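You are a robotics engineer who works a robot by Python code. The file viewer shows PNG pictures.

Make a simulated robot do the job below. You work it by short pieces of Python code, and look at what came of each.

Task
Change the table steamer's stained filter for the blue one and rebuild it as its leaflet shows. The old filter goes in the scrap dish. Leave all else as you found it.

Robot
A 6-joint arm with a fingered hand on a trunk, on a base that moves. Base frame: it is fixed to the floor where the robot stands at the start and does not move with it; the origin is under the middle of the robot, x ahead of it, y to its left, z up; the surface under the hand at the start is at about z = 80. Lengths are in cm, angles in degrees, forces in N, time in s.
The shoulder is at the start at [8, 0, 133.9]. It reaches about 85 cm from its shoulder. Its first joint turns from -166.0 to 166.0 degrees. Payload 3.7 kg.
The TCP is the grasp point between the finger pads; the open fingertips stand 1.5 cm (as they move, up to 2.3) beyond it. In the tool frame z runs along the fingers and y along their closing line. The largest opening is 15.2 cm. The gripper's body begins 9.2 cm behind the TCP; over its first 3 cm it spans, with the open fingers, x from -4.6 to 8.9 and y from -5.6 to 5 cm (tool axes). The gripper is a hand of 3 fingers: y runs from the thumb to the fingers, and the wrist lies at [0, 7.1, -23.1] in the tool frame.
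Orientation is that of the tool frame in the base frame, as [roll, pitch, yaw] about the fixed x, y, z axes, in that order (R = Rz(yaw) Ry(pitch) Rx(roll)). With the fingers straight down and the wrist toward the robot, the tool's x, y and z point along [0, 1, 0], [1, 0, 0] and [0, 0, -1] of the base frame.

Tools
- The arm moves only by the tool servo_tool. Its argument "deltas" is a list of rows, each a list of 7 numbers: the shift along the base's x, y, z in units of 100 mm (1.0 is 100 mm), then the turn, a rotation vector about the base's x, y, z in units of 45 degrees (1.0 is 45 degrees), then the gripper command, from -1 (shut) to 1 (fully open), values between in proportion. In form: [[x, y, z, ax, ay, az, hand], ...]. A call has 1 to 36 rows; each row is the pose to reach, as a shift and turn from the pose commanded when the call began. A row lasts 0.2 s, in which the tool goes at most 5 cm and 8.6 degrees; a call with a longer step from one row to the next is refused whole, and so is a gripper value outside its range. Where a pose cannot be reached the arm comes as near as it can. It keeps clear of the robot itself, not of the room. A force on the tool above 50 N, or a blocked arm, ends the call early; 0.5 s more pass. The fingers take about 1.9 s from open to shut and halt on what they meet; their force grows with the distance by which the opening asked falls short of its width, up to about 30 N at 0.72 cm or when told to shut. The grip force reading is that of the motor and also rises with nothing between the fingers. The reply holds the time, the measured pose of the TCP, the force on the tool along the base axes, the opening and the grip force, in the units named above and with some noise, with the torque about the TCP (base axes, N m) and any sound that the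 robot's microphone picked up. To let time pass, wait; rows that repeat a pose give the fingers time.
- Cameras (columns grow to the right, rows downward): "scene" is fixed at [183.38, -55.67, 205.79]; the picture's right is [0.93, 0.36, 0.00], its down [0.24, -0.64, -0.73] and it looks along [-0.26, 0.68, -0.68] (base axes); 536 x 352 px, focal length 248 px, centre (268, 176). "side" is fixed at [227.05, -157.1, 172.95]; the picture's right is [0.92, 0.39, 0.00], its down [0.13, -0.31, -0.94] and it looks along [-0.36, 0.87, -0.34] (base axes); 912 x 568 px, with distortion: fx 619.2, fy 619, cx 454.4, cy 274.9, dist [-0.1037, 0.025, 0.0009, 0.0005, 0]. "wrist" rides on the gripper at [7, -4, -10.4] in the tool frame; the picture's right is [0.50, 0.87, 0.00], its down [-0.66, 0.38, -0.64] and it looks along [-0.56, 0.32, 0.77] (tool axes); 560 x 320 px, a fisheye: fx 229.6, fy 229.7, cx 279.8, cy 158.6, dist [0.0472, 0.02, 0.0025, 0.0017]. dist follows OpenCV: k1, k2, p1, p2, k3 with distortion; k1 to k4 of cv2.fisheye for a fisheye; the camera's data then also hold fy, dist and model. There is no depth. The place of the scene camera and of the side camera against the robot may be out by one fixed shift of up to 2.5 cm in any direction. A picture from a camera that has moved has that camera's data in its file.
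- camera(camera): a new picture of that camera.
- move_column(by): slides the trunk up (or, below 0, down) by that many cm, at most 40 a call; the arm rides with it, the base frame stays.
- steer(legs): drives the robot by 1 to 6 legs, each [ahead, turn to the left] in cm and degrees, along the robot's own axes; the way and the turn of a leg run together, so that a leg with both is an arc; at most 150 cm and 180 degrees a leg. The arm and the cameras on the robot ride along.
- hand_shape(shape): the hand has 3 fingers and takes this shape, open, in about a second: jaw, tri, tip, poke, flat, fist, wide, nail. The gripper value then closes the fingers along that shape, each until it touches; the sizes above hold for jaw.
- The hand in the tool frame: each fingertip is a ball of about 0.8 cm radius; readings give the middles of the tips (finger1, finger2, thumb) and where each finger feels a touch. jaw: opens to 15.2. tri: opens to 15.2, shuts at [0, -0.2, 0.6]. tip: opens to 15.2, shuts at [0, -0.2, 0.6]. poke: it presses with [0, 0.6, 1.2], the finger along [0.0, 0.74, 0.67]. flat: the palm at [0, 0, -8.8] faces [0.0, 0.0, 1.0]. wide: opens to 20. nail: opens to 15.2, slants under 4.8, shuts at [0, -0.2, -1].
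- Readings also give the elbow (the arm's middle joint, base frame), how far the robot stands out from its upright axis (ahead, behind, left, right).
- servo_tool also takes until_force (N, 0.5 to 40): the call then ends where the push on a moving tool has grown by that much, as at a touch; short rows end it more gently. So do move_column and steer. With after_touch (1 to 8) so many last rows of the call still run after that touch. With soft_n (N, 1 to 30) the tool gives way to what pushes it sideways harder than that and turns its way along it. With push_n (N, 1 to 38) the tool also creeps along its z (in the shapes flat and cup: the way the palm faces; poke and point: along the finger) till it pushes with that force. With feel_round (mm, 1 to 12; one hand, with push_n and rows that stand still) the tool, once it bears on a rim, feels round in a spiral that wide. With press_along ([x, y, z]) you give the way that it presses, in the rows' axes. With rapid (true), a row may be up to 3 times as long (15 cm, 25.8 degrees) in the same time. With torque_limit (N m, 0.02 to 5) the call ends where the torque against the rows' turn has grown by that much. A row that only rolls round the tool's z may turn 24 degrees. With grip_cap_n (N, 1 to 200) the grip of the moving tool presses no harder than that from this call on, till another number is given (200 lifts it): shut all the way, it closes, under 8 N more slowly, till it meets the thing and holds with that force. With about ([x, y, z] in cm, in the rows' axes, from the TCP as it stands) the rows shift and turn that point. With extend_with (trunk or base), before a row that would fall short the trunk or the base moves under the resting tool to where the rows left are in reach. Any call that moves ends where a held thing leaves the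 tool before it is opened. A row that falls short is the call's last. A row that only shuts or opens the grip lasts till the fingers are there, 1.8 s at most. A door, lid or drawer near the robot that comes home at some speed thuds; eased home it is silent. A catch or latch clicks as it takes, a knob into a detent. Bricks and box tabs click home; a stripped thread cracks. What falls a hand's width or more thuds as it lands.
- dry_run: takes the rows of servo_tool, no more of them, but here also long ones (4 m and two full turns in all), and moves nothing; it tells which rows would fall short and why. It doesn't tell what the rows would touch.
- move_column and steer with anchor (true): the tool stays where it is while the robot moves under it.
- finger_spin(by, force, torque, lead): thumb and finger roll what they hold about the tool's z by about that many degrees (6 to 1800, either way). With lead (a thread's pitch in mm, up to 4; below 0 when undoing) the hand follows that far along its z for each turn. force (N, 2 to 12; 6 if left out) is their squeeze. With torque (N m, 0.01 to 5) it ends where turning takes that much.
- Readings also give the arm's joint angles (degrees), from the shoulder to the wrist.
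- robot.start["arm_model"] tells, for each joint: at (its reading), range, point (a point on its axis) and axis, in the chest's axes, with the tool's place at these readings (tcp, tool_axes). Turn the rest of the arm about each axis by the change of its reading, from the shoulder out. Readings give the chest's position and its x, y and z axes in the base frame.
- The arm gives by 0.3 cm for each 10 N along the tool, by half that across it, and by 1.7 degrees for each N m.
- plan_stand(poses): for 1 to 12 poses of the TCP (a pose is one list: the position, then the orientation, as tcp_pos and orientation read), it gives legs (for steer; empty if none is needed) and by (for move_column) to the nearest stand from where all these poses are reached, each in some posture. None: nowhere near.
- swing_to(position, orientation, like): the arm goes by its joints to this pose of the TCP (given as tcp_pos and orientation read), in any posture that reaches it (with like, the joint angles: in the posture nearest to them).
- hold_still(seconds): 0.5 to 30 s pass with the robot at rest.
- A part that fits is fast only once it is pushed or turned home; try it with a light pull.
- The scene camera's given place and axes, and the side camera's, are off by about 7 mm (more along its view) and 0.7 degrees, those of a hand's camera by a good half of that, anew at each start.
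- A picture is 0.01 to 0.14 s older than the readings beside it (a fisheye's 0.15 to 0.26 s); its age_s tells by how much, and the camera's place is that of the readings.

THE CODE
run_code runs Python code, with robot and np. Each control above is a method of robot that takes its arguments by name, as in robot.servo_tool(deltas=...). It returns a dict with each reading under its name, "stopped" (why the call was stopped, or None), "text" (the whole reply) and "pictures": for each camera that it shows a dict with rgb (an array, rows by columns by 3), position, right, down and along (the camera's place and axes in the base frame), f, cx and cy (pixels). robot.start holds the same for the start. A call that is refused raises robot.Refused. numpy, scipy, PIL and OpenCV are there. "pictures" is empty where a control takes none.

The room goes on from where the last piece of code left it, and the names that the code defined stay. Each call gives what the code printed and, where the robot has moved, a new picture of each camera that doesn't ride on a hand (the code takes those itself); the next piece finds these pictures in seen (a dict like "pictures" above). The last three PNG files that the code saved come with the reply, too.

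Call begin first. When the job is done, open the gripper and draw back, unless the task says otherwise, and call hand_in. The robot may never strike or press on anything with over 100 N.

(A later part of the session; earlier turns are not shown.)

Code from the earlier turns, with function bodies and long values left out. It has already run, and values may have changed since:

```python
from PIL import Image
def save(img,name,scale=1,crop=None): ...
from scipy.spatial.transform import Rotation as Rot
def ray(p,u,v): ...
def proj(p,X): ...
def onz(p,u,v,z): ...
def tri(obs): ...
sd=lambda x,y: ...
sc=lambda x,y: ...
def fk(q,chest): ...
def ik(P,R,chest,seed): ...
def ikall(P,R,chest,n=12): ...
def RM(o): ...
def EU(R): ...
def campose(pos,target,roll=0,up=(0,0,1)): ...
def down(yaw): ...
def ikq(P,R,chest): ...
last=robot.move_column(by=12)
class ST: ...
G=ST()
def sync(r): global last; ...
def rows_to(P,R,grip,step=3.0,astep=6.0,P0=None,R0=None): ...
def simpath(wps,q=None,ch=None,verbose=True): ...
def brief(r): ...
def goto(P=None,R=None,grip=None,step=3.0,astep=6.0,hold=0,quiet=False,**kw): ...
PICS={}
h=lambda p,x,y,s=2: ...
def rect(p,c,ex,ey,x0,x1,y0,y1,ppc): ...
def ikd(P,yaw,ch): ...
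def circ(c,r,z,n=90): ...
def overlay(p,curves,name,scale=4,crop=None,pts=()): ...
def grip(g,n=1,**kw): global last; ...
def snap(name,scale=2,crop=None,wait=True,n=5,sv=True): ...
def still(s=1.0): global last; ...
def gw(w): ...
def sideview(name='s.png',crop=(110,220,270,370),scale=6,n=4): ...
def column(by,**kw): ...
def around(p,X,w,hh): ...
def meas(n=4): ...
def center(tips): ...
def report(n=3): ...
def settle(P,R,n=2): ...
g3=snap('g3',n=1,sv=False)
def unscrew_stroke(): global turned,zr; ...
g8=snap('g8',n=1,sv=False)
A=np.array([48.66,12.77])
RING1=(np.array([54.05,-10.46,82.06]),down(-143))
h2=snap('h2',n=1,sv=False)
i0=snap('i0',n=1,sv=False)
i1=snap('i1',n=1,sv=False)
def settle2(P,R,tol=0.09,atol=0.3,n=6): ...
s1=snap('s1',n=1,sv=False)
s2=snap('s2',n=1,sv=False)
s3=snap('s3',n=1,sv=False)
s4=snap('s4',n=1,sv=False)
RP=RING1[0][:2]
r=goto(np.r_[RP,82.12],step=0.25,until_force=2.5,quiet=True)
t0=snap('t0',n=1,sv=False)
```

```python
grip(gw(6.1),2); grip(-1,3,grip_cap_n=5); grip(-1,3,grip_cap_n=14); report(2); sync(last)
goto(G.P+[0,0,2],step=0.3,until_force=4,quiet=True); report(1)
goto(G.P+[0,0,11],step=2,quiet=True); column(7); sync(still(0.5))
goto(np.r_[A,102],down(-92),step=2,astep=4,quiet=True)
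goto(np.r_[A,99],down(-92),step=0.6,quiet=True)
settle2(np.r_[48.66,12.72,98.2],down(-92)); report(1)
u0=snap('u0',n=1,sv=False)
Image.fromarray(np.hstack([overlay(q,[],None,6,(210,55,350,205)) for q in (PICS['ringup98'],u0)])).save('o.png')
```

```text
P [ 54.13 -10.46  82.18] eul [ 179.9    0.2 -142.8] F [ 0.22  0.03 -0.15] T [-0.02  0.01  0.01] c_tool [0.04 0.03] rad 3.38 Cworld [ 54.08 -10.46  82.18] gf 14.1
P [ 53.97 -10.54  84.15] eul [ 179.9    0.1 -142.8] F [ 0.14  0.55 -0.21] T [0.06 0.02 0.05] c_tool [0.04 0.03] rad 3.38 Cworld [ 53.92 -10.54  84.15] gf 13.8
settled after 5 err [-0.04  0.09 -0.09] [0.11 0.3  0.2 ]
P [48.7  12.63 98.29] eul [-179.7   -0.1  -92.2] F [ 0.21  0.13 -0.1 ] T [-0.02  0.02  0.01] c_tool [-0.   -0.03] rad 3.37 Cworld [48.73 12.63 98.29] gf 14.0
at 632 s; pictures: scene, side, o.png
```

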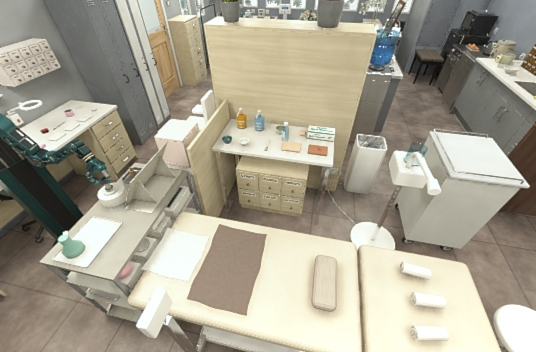

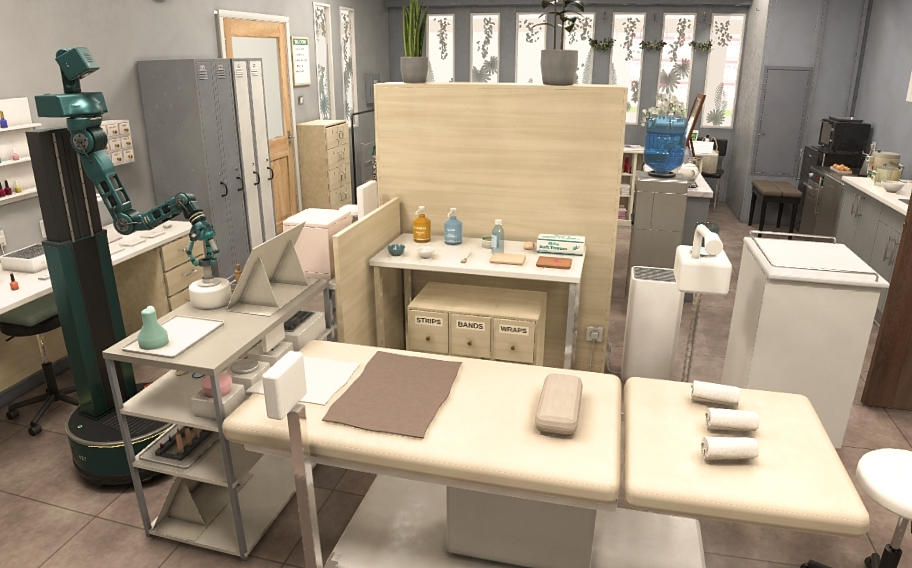

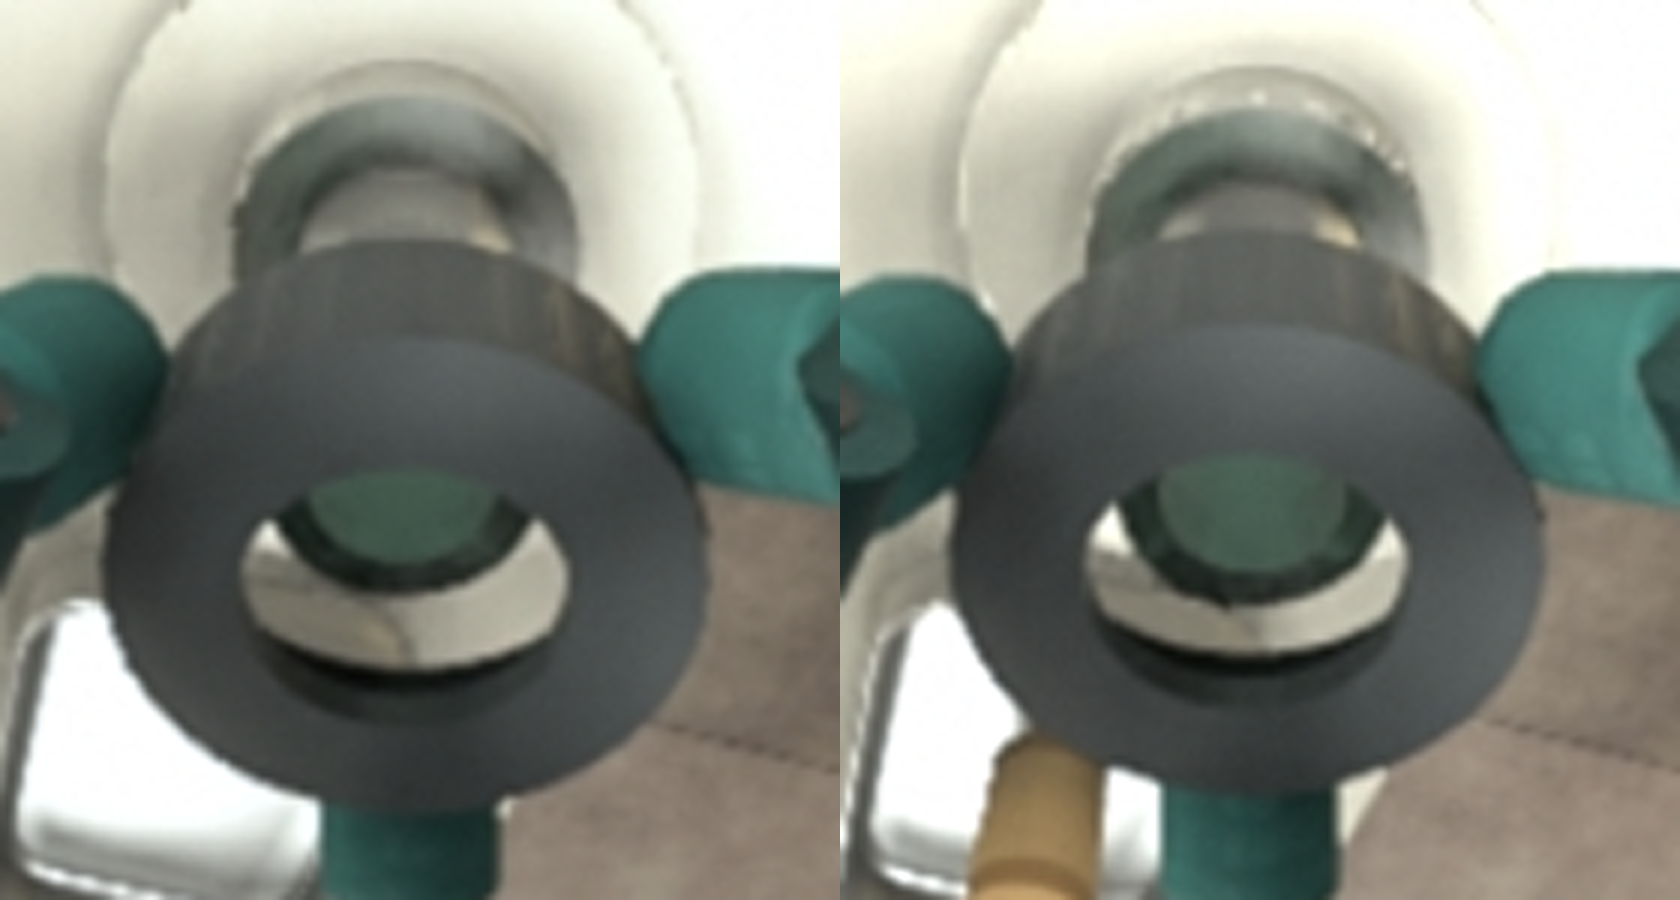

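```python
goto(G.P+[-0.12,0.17,-1.1],step=0.15,until_force=1.8,quiet=True); report(1)
u1=snap('u1',n=1,sv=False)
def ringmodel(q,c,z,tz=96.15,tc=None):
    tc=A if tc is None else tc
    return [circ(c,2.85,z),circ(c,1.55,z,60),circ(tc,1.43,tz,60),circ(tc,0.95,tz,40)]
Image.fromarray(np.hstack([overlay(q,[],None,9,(243,115,313,185)) for q in (PICS['ringup98'],u1,PICS['ringup96'])])).save('o.png')
```

```text
P [48.66 12.81 97.17] eul [180.    0.  -91.9] F [ 0.12  0.03 -0.05] T [-0.03  0.01  0.  ] c_tool [0.05 0.  ] rad 3.40 Cworld [48.66 12.76 97.17] gf 13.7
at 635 s; pictures: scene, side, o.png
```

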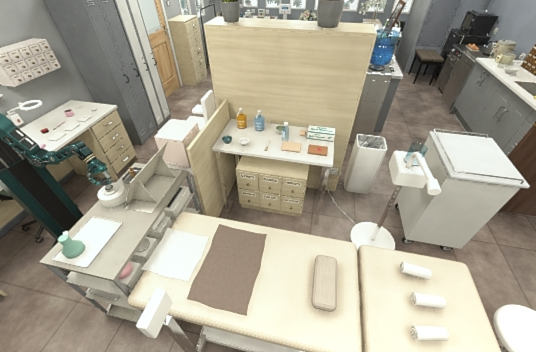

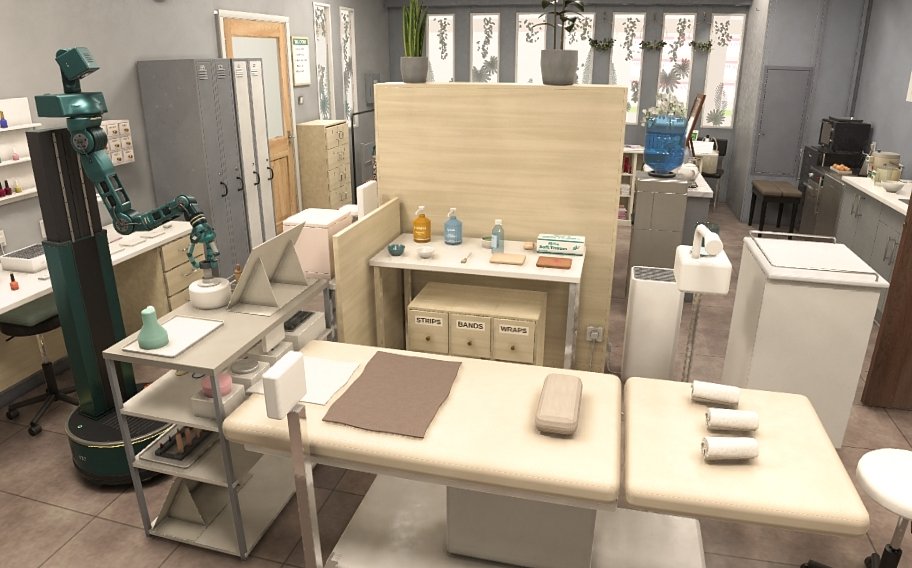

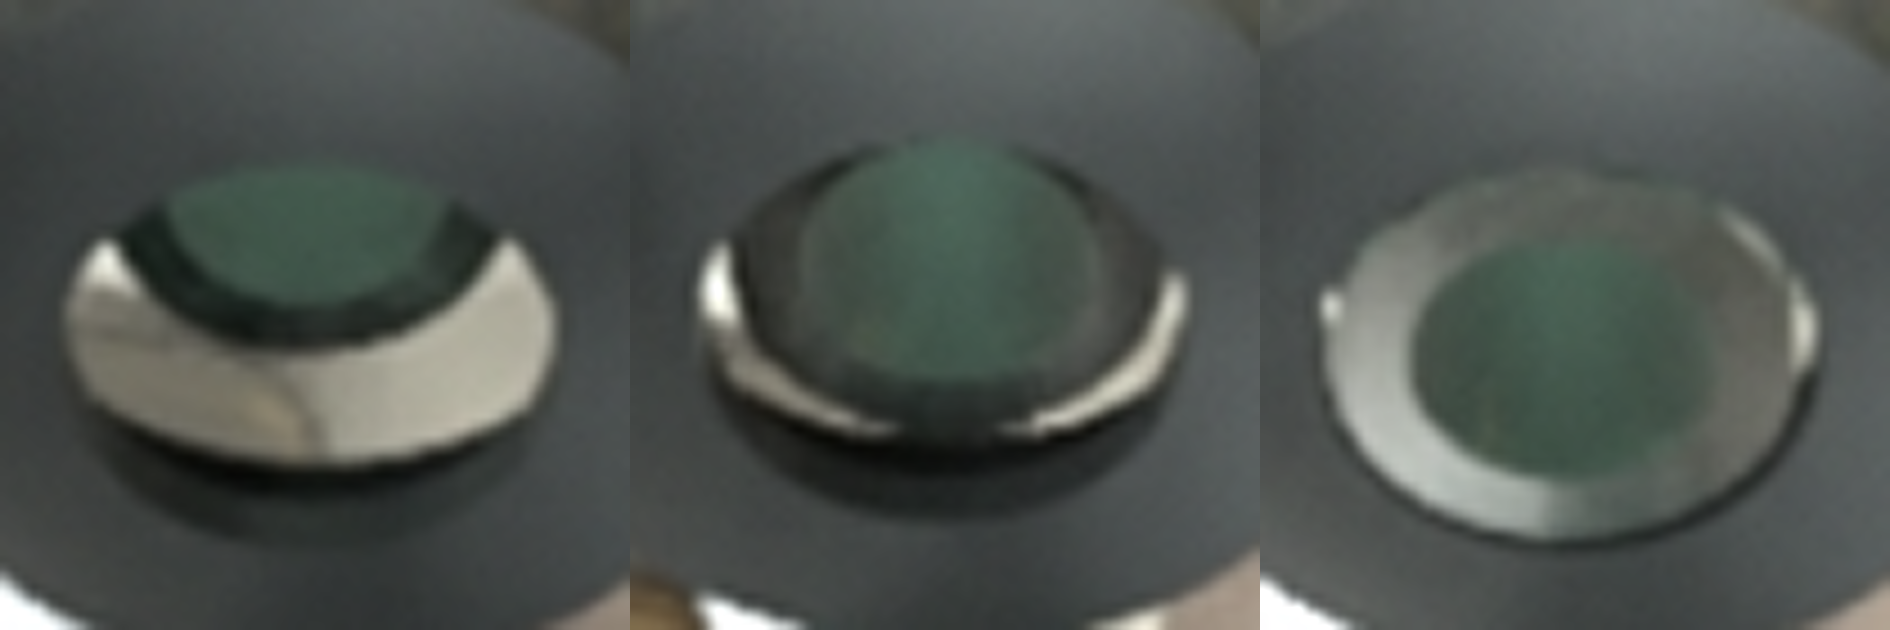

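```python
r=goto(G.P+[-0.06,0.04,-1.5],step=0.07,until_force=1.8,quiet=True); print(r['stopped']); report(1)
u2=snap('u2',n=1,sv=False)
Image.fromarray(np.hstack([overlay(q,[],None,6,(210,55,350,205)) for q in (PICS['ringup96'],u2)])).save('o.png')
```

```text
off target by 1.20
stopped in row 5: the force on the tool changed by as much as was asked; the commanded pose now lies on the row's line, as far along as the tool got
P [48.55 12.92 96.89] eul [180.    0.  -91.9] F [ 0.19 -0.35  0.91] T [-0.04  0.    0.  ] c_tool [-0.03 -0.05] rad 3.35 Cworld [48.6  12.95 96.89] gf 13.9
at 637 s; pictures: scene, side, o.png
```

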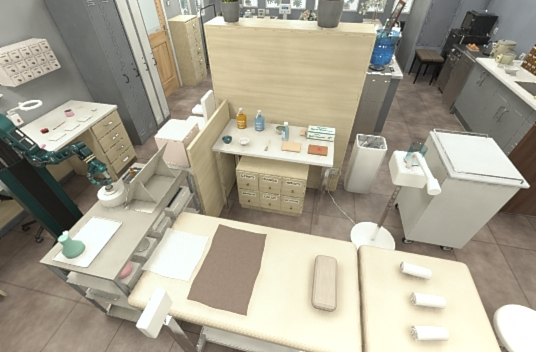

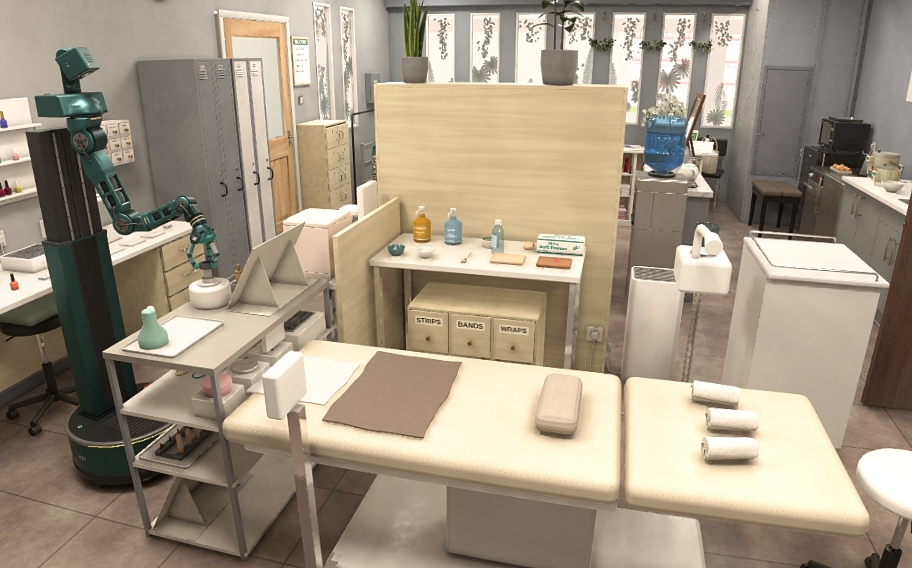

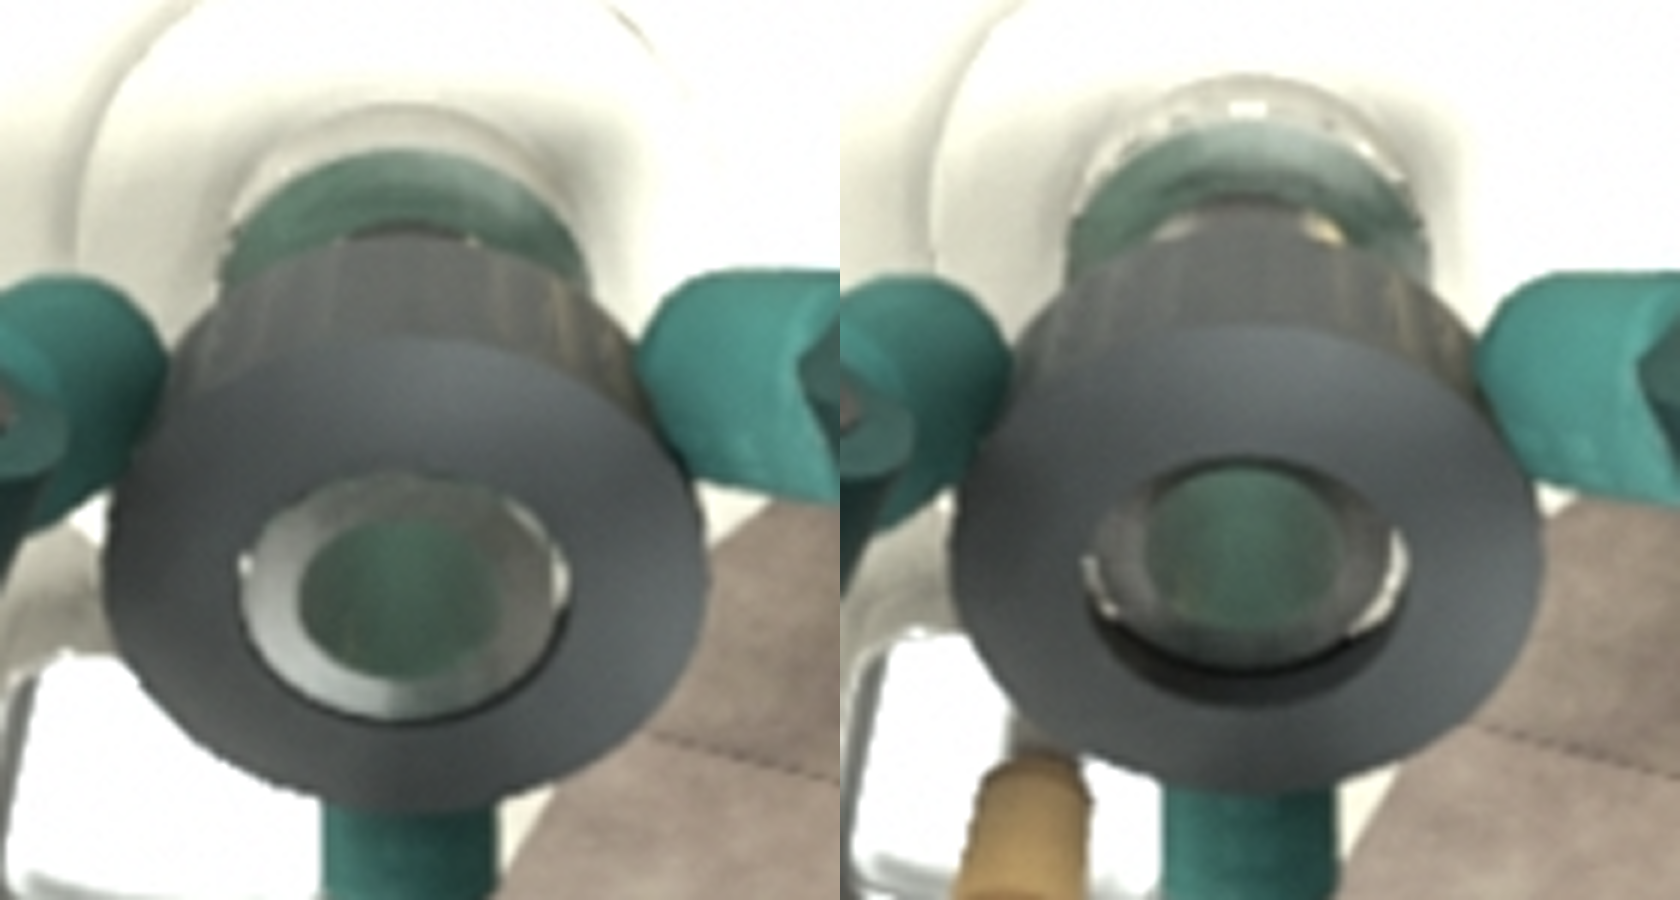

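```python
goto(G.P+[0.09,-0.09,0.2],quiet=True,hold=1); report(1)
r=goto(G.P+[0,0,-1.2],step=0.06,until_force=1.8,quiet=True); print(r['stopped']); report(1)
u3=snap('u3',n=1,sv=False)
Image.fromarray(np.hstack([overlay(q,[],None,6,(210,55,350,205)) for q in (u2,u3)])).save('o.png')
```

```text
P [48.8  12.82 97.05] eul [180.    0.  -91.9] F [-0.15  0.17 -0.29] T [-0.01  0.02  0.04] c_tool [-0.03 -0.05] rad 3.35 Cworld [48.85 12.85 97.05] gf 14.3
None
P [48.62 12.78 95.8 ] eul [180.    0.  -91.9] F [-0.18 -0.11 -0.08] T [ 0.    0.   -0.01] c_tool [-0.04 -0.04] rad 3.36 Cworld [48.66 12.82 95.8 ] gf 14.1
at 644 s; pictures: scene, side, o.png
```

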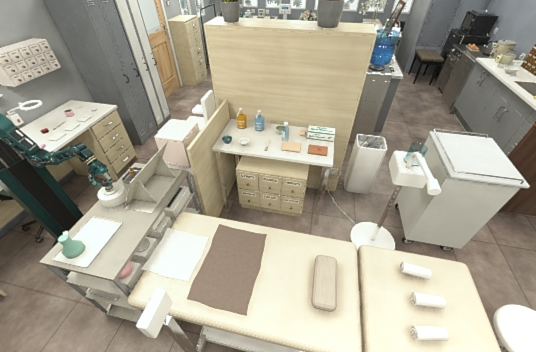

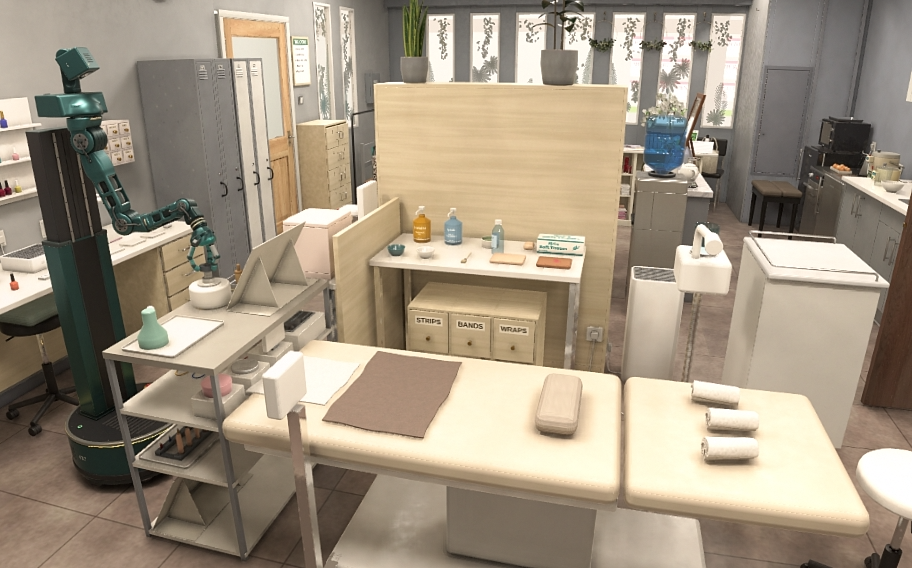

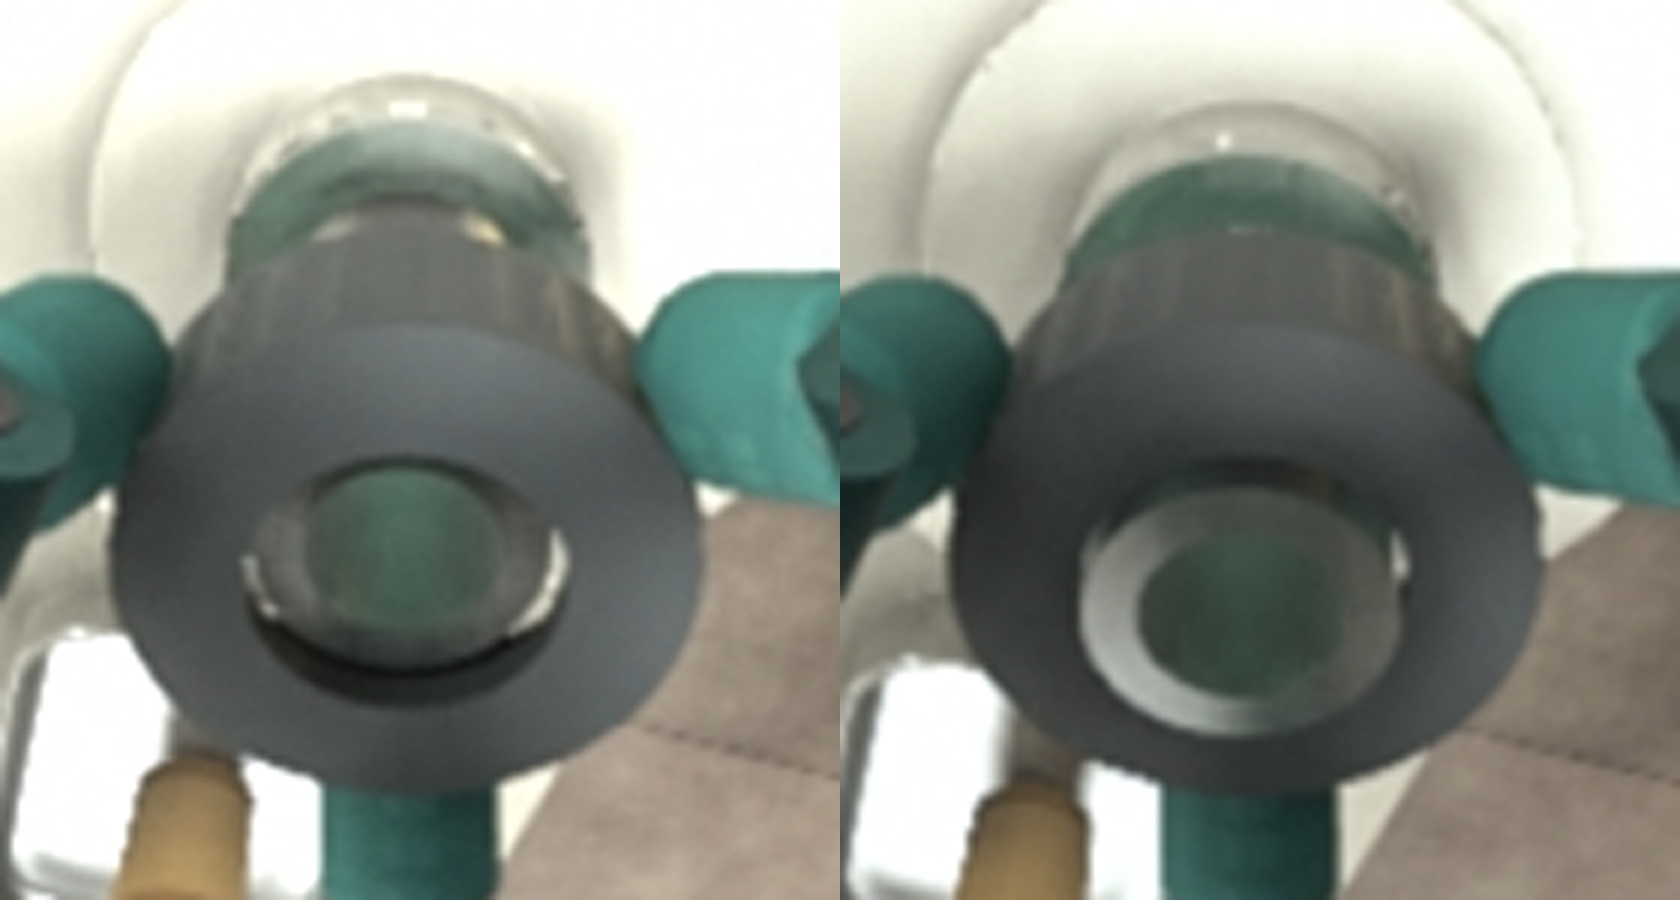

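```python
r=goto(G.P+[0.03,0,-2.4],step=0.2,until_force=2.5,quiet=True); print(r['stopped']); report(1)
if not r['stopped']:
    r=goto(np.r_[G.P[:2],91.3],step=0.07,until_force=3,quiet=True); print(r['stopped']); report(2)
u4=snap('u4',n=1,sv=False)
Image.fromarray(np.hstack([overlay(q,[],None,4,(170,0,390,260)) for q in (g8,u4)])).save('o.png')
```

```text
None
P [48.68 12.78 93.46] eul [180.    0.  -91.9] F [ 0.18 -0.16  0.26] T [-0.01 -0.04 -0.01] c_tool [-0.04 -0.04] rad 3.36 Cworld [48.72 12.82 93.46] gf 13.9
stopped in row 25: the force on the tool changed by as much as was asked; the commanded pose now lies on the row's line, as far along as the tool got
P [48.66 12.87 91.94] eul [-180.     0.   -91.8] F [ 0.1  -0.97  0.98] T [-0.01 -0.01 -0.01] c_tool [0.04 0.  ] rad 3.40 Cworld [48.66 12.83 91.94] gf 14.0
at 655 s; pictures: scene, side, o.png
```

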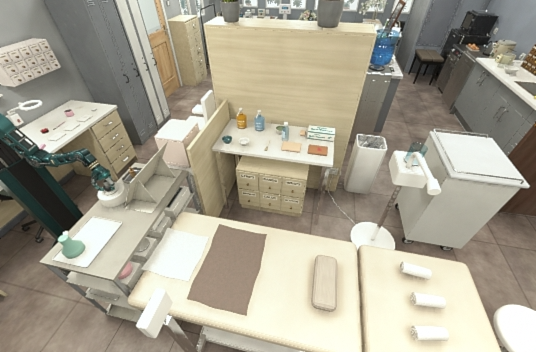

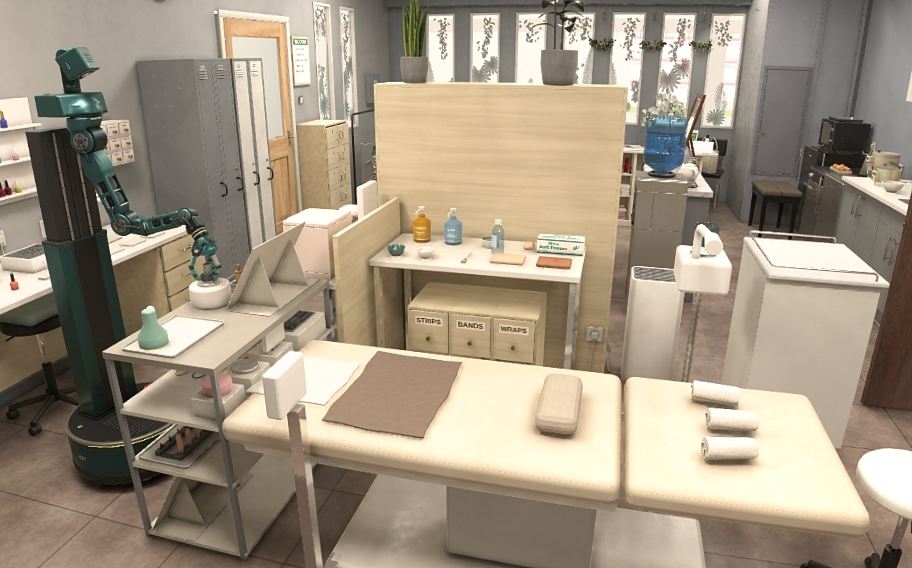

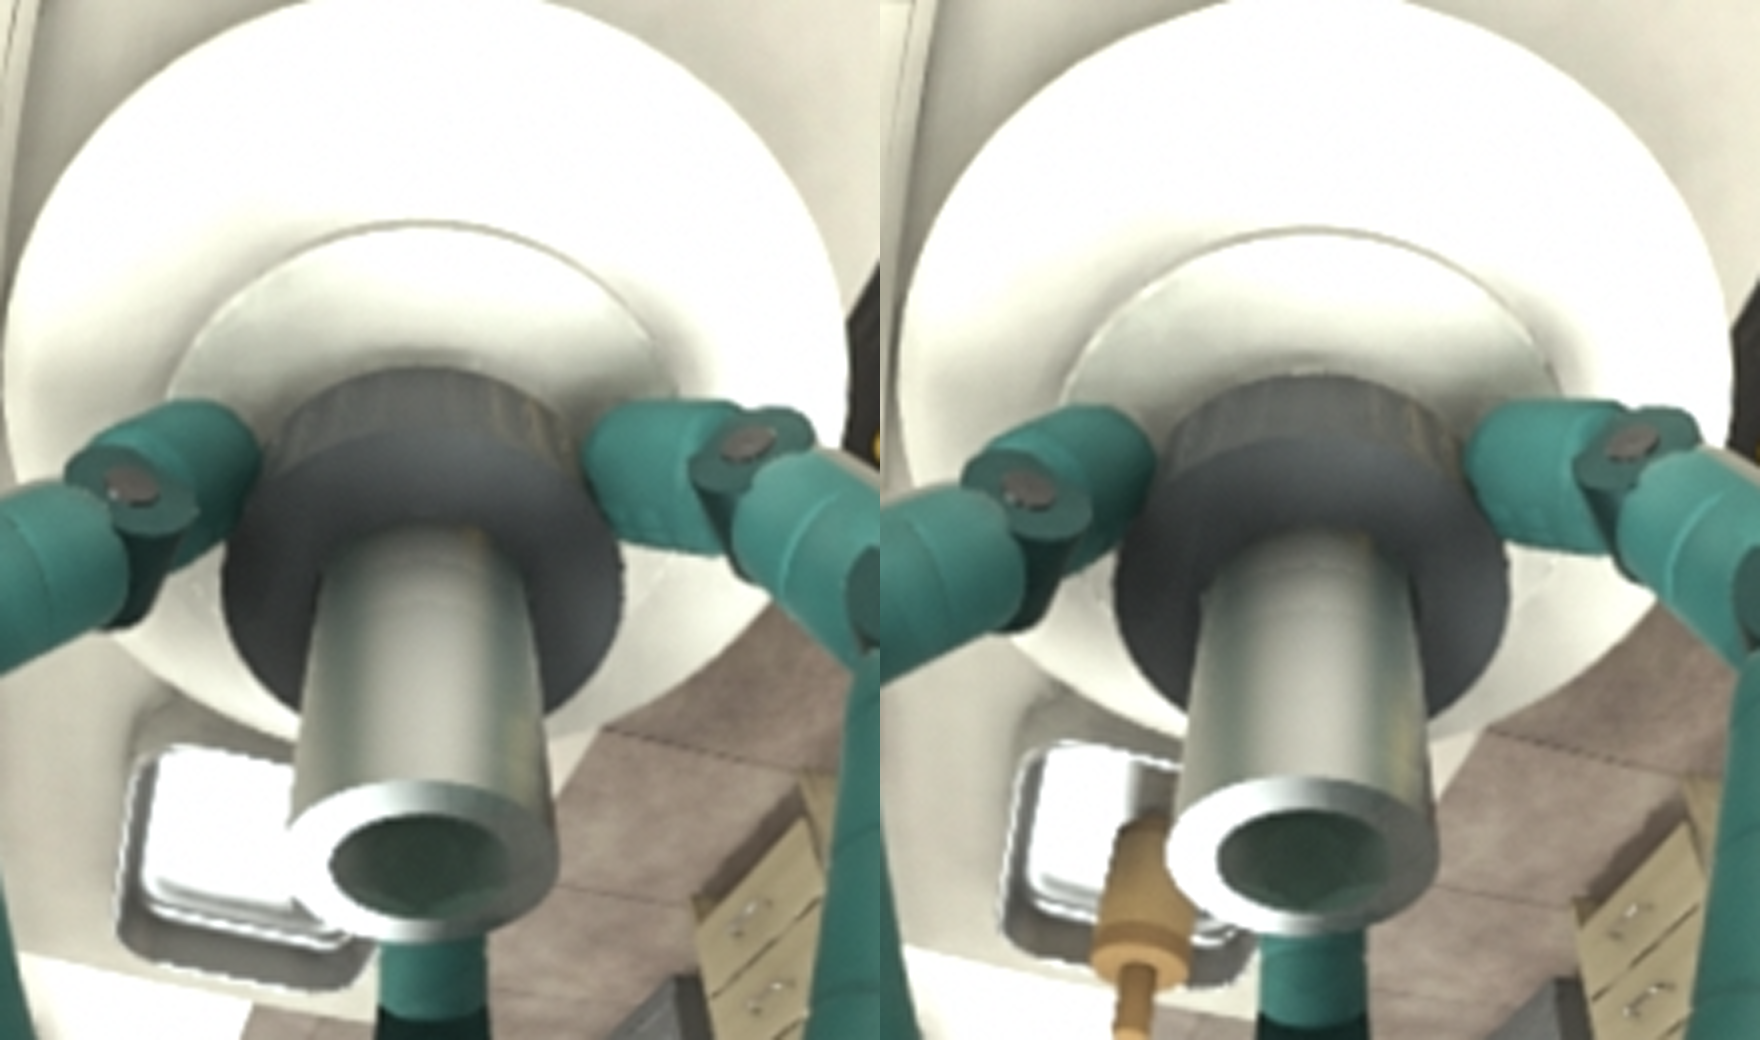

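```python
r=goto(R=down(-172),astep=3,torque_limit=0.3,push_n=3); report(1)
screwed=-92-EU(G.R)[2]; print(screwed)
r=goto(G.P+[0,0,0.5],step=0.07,until_force=6,quiet=True); print(r['stopped']); report(1)
```

```text
t 661.0 pos [48.62, 12.88, 91.92] ori [-179.8, 0.1, -172.0] F [1.2, -2.7, 3.8] T [0.02, -0.02, 0.04] w 5.33 gf 13.7 q [-26.7, 25.8, 0.0, 68.8, -39.4, -105.5, -78.5]  
   >> touch: [[2.5, 1.43, 0.49], [-2.52, 1.41, 0.5], [0.02, -2.88, 0.59]]
   >> joints allow a turn about the tool's z of: [20.0, -90.0]
P [48.62 12.88 91.93] eul [-179.8    0.1 -172. ] F [ 1.36 -2.32  2.87] T [ 0.01 -0.08  0.05] c_tool [-0.03 -0.03] rad 3.37 Cworld [48.65 12.85 91.93] gf 13.9
80.00000000000003
stopped in row 8: the force on the tool changed by as much as was asked; the commanded pose now lies on the row's line, as far along as the tool got
P [48.75 12.92 91.93] eul [-179.9    0.  -171.9] F [-0.09 -1.5  -1.9 ] T [ 0.03 -0.02  0.03] c_tool [-0.03 -0.03] rad 3.37 Cworld [48.78 12.89 91.93] gf 13.7
at 664 s; pictures: scene, side
```

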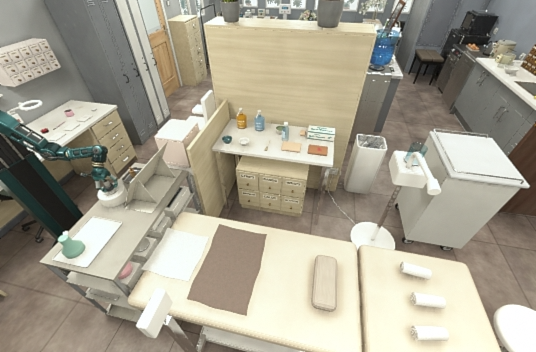

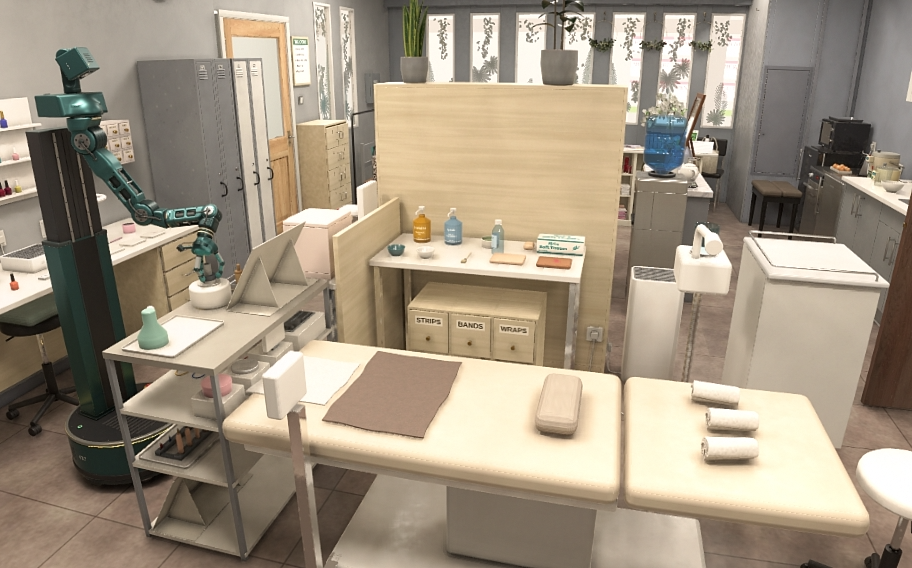

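```python
A=np.array([48.66,12.79])
def screw_stroke(span=80,astep=4,tl=0.25):
    global screwed
    z=91.8-0.3*screwed/360
    grip(gw(6.8),2); sync(last)
    goto(np.r_[A,z],down(-92),astep=7,quiet=True)
    settle2(np.r_[A,z],down(-92),tol=0.13,atol=0.45,n=3)
    grip(-1,2,grip_cap_n=7); grip(-1,2,grip_cap_n=15)
    y0=last['orientation'][2]
    r=goto(G.P-[0,0,0.3*span/360],Rot.from_euler('z',-span,degrees=True).as_matrix()@G.R,astep=astep,torque_limit=tl,quiet=True)
    if r['stopped'] or 'heard' in r['text']: brief(r)
    screwed+=(y0-r['orientation'][2])%360
    print('screwed %.0f'%screwed,'pos',r['tcp_pos'],'F',r['wrist_force'],'T',r['wrist_torque'])
    return r
for i in range(6):
    r=screw_stroke()
    if r['stopped']: break
v0=snap('v0',5,(200,50,360,260),n=1)
```

```text
settled after 0 err [-0.05 -0.1   0.04] [0.2  0.09 0.2 ]
screwed 160 pos [48.68, 12.76, 91.62] F [2.2, -3.8, -0.5] T [-0.01, -0.03, 0.06]
settled after 1 err [-0.02  0.08  0.02] [-0.1  0.   0.1]
screwed 240 pos [48.64, 12.8, 91.45] F [2.3, 0.0, -0.2] T [-0.01, 0.0, 0.05]
settled after 0 err [-0.04  0.05  0.  ] [ 0.1 -0.   0.2]
screwed 319 pos [48.65, 12.7, 91.48] F [1.4, -2.7, 0.3] T [-0.01, 0.0, 0.05]
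settled after 0 err [ 0.    0.07 -0.08] [-0.11 -0.3  -0.2 ]
screwed 399 pos [48.76, 12.73, 91.43] F [-0.5, 0.0, -0.1] T [-0.02, 0.03, 0.01]
settled after 1 err [ 0.02 -0.05  0.09] [-0.21 -0.29  0.2 ]
screwed 479 pos [48.78, 12.71, 91.35] F [0.5, -2.6, 0.6] T [0.02, 0.06, 0.05]
settled after 1 err [-0.08 -0.02  0.06] [ 0.21  0.29 -0.  ]
screwed 559 pos [48.68, 12.78, 91.26] F [0.7, -1.9, 0.1] T [0.0, 0.01, 0.04]
at 739 s; pictures: scene, side, v0.png
```

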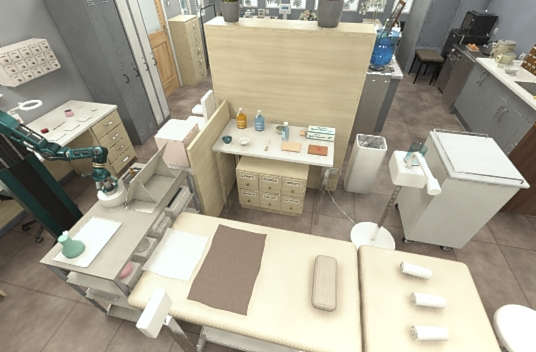

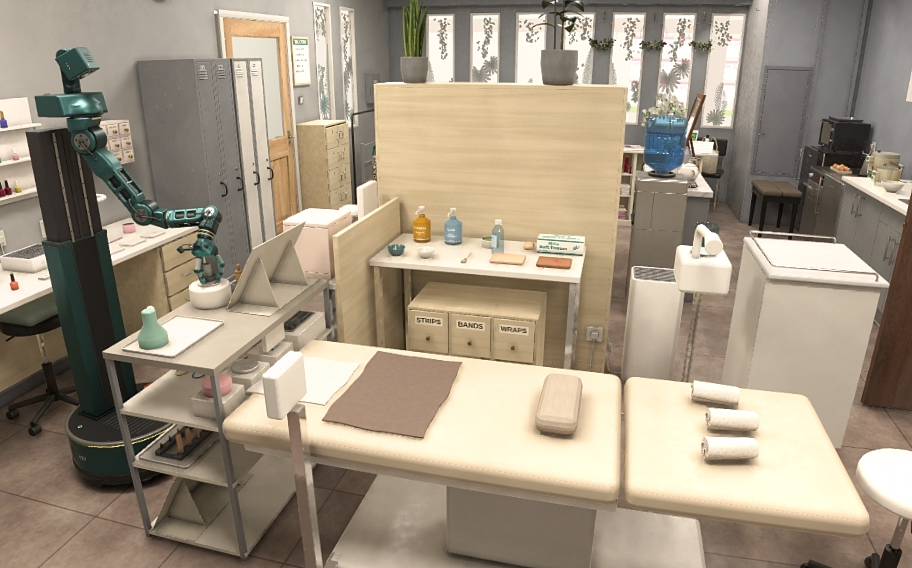

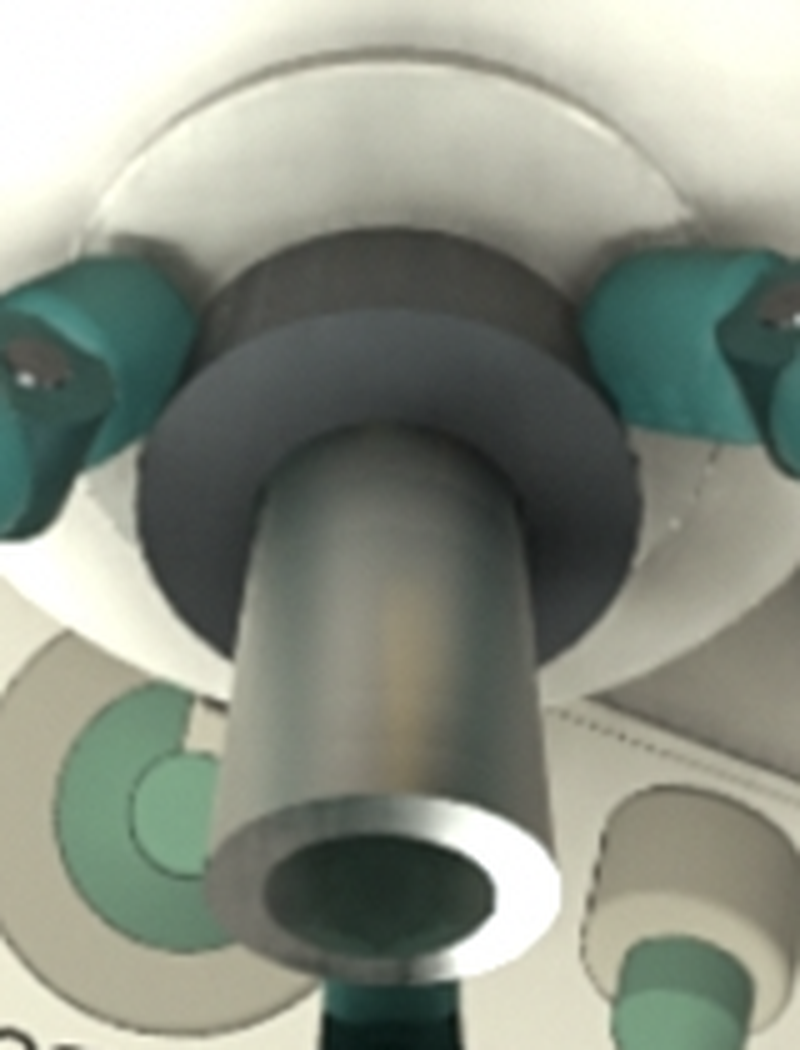

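```python
for i in range(8):
    r=screw_stroke(astep=4 if screwed<860 else 1.5,tl=0.2)
    if r['stopped']: break
report(2)
v1=snap('v1',5,(200,50,360,260),n=1)
```

```text
settled after 0 err [ 0.    0.01 -0.01] [ 0.29 -0.21  0.4 ]
screwed 639 pos [48.57, 12.71, 91.27] F [-1.1, -3.0, 0.5] T [-0.03, -0.01, 0.02]
settled after 0 err [0.03 0.04 0.1 ] [0.1 0.1 0.3]
screwed 718 pos [48.58, 12.86, 91.22] F [0.5, 3.1, 0.2] T [0.0, 0.0, 0.04]
settled after 1 err [0.06 0.01 0.01] [ 0.2   0.09 -0.1 ]
screwed 799 pos [48.53, 12.75, 91.07] F [-1.0, 0.1, -0.2] T [-0.02, -0.03, 0.01]
settled after 2 err [ 0.13 -0.03  0.19] [ 0.   0.1 -0.4]
screwed 879 pos [48.65, 12.8, 90.97] F [-0.3, 0.4, 0.4] T [0.0, 0.01, 0.02]
settled after 2 err [0.15 0.15 0.02] [-0.11 -0.2  -0.  ]
screwed 958 pos [48.68, 12.73, 91.04] F [2.3, 1.0, 0.6] T [0.03, -0.04, 0.05]
settled after 1 err [ 0.1   0.06 -0.03] [-0.21 -0.19  0.3 ]
screwed 1038 pos [48.59, 12.8, 90.74] F [3.6, -2.1, 0.2] T [0.06, -0.15, 0.08]
settled after 0 err [-0.02 -0.03  0.04] [-0.21 -0.19  0.2 ]
t 847.4 pos [48.69, 12.78, 90.92] ori [-179.9, 0.0, -165.6] F [0.4, -1.4, -0.5] T [-0.02, -0.05, 0.15] w 5.36 gf 14.9 q [-26.7, 24.2, 0.0, 69.2, -39.7, -100.5, -82.7] STOP stopped in row 15: the torque grew by the amount asked; the commanded pose is now the measured one
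   >> touch: [[2.53, 1.34, 0.63], [-2.54, 1.39, 0.65], [-0.08, -2.72, 0.63]]
   >> joints allow a turn about the tool's z of: [30.0, -80.0]
   >> stopped in row 15: the torque grew by the amount asked; the commanded pose is now the measured one
screwed 1112 pos [48.69, 12.78, 90.92] F [0.4, -1.4, -0.5] T [-0.02, -0.05, 0.15]
P [48.69 12.78 90.93] eul [ 180.     0.  -165.7] F [-0.24 -0.87  0.36] T [ 0.03 -0.01  0.16] c_tool [-0.04  0.1 ] rad 3.39 Cworld [48.71 12.89 90.93] gf 15.2
at 849 s; pictures: scene, side, v1.png
```

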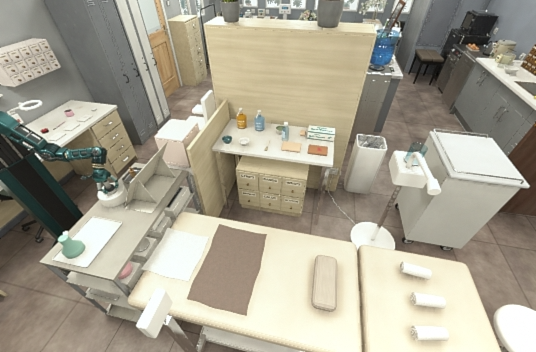

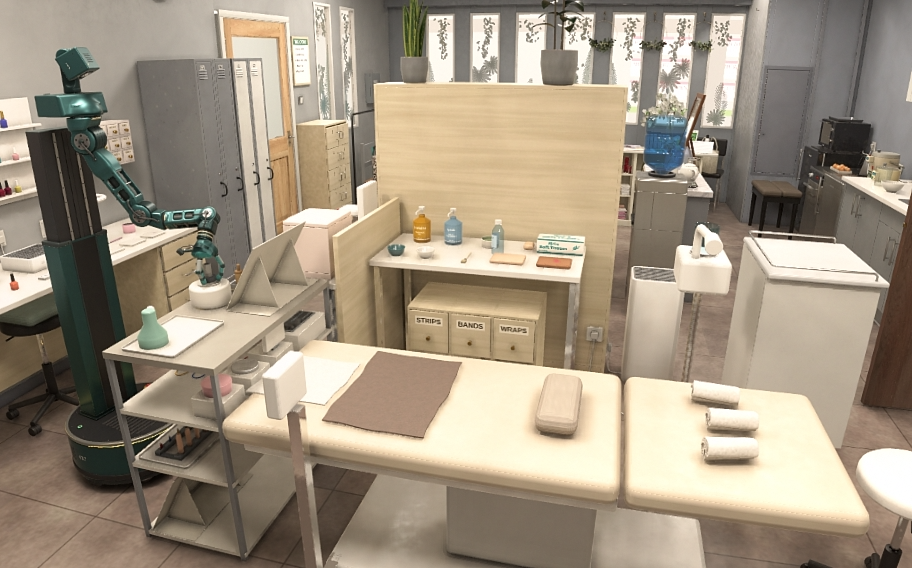

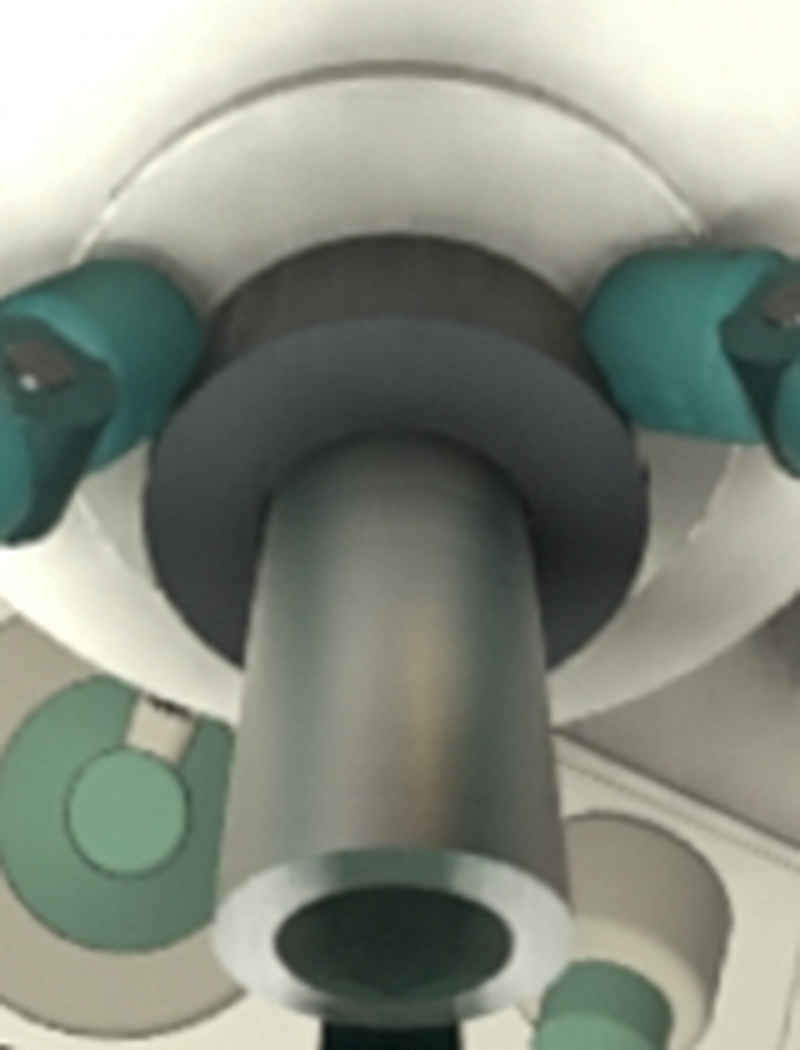

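```python
grip(gw(6.8),2); sync(last)
goto(np.r_[A,90.87],down(-103),astep=7,quiet=True); settle2(np.r_[A,90.87],down(-103),n=4)
w0=snap('w0',n=1,sv=False)
grip(-1,2,grip_cap_n=7); grip(-1,3,grip_cap_n=18); report(1)
r=goto(R=Rot.from_euler('z',-15,degrees=True).as_matrix()@G.R,astep=0.5,torque_limit=0.35); report(2)
w1=snap('w1',n=1,sv=False)
Image.fromarray(np.hstack([overlay(q,[],None,4,(170,0,390,260)) for q in (g3,w1)])).save('o.png')
```

```text
settled after 3 err [ 0.05 -0.08  0.02] [-0.19  0.05  0.1 ]
P [48.6  12.75 90.73] eul [-179.9    0.2 -103.1] F [ 0.53 -0.13  0.19] T [ 0.   -0.06  0.01] c_tool [-0.05 -0.09] rad 3.35 Cworld [48.7  12.78 90.73] gf 17.6
t 864.7 pos [48.62, 12.76, 90.72] ori [-179.9, 0.1, -108.8] F [1.1, 0.2, 0.3] T [-0.01, -0.02, 0.15] w 5.36 gf 18.2 q [-24.0, 12.2, 0.0, 87.5, -27.7, -70.3, -134.6] STOP stopped in row 16: the torque grew by the amount asked; the commanded pose is now the measured one
   >> touch: [[2.48, 1.55, 0.62], [-2.44, 1.5, 0.59], [0.05, -2.94, 0.6]]
   >> joints allow a turn about the tool's z of: [90.0, -30.0]
   >> stopped in row 16: the torque grew by the amount asked; the commanded pose is now the measured one
P [48.62 12.76 90.72] eul [-179.8    0.1 -108.9] F [ 0.28 -0.18  0.68] T [-0.01 -0.01  0.16] c_tool [-0.04 -0.09] rad 3.35 Cworld [48.72 12.77 90.72] gf 18.6
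at 866 s; pictures: scene, side, o.png
```

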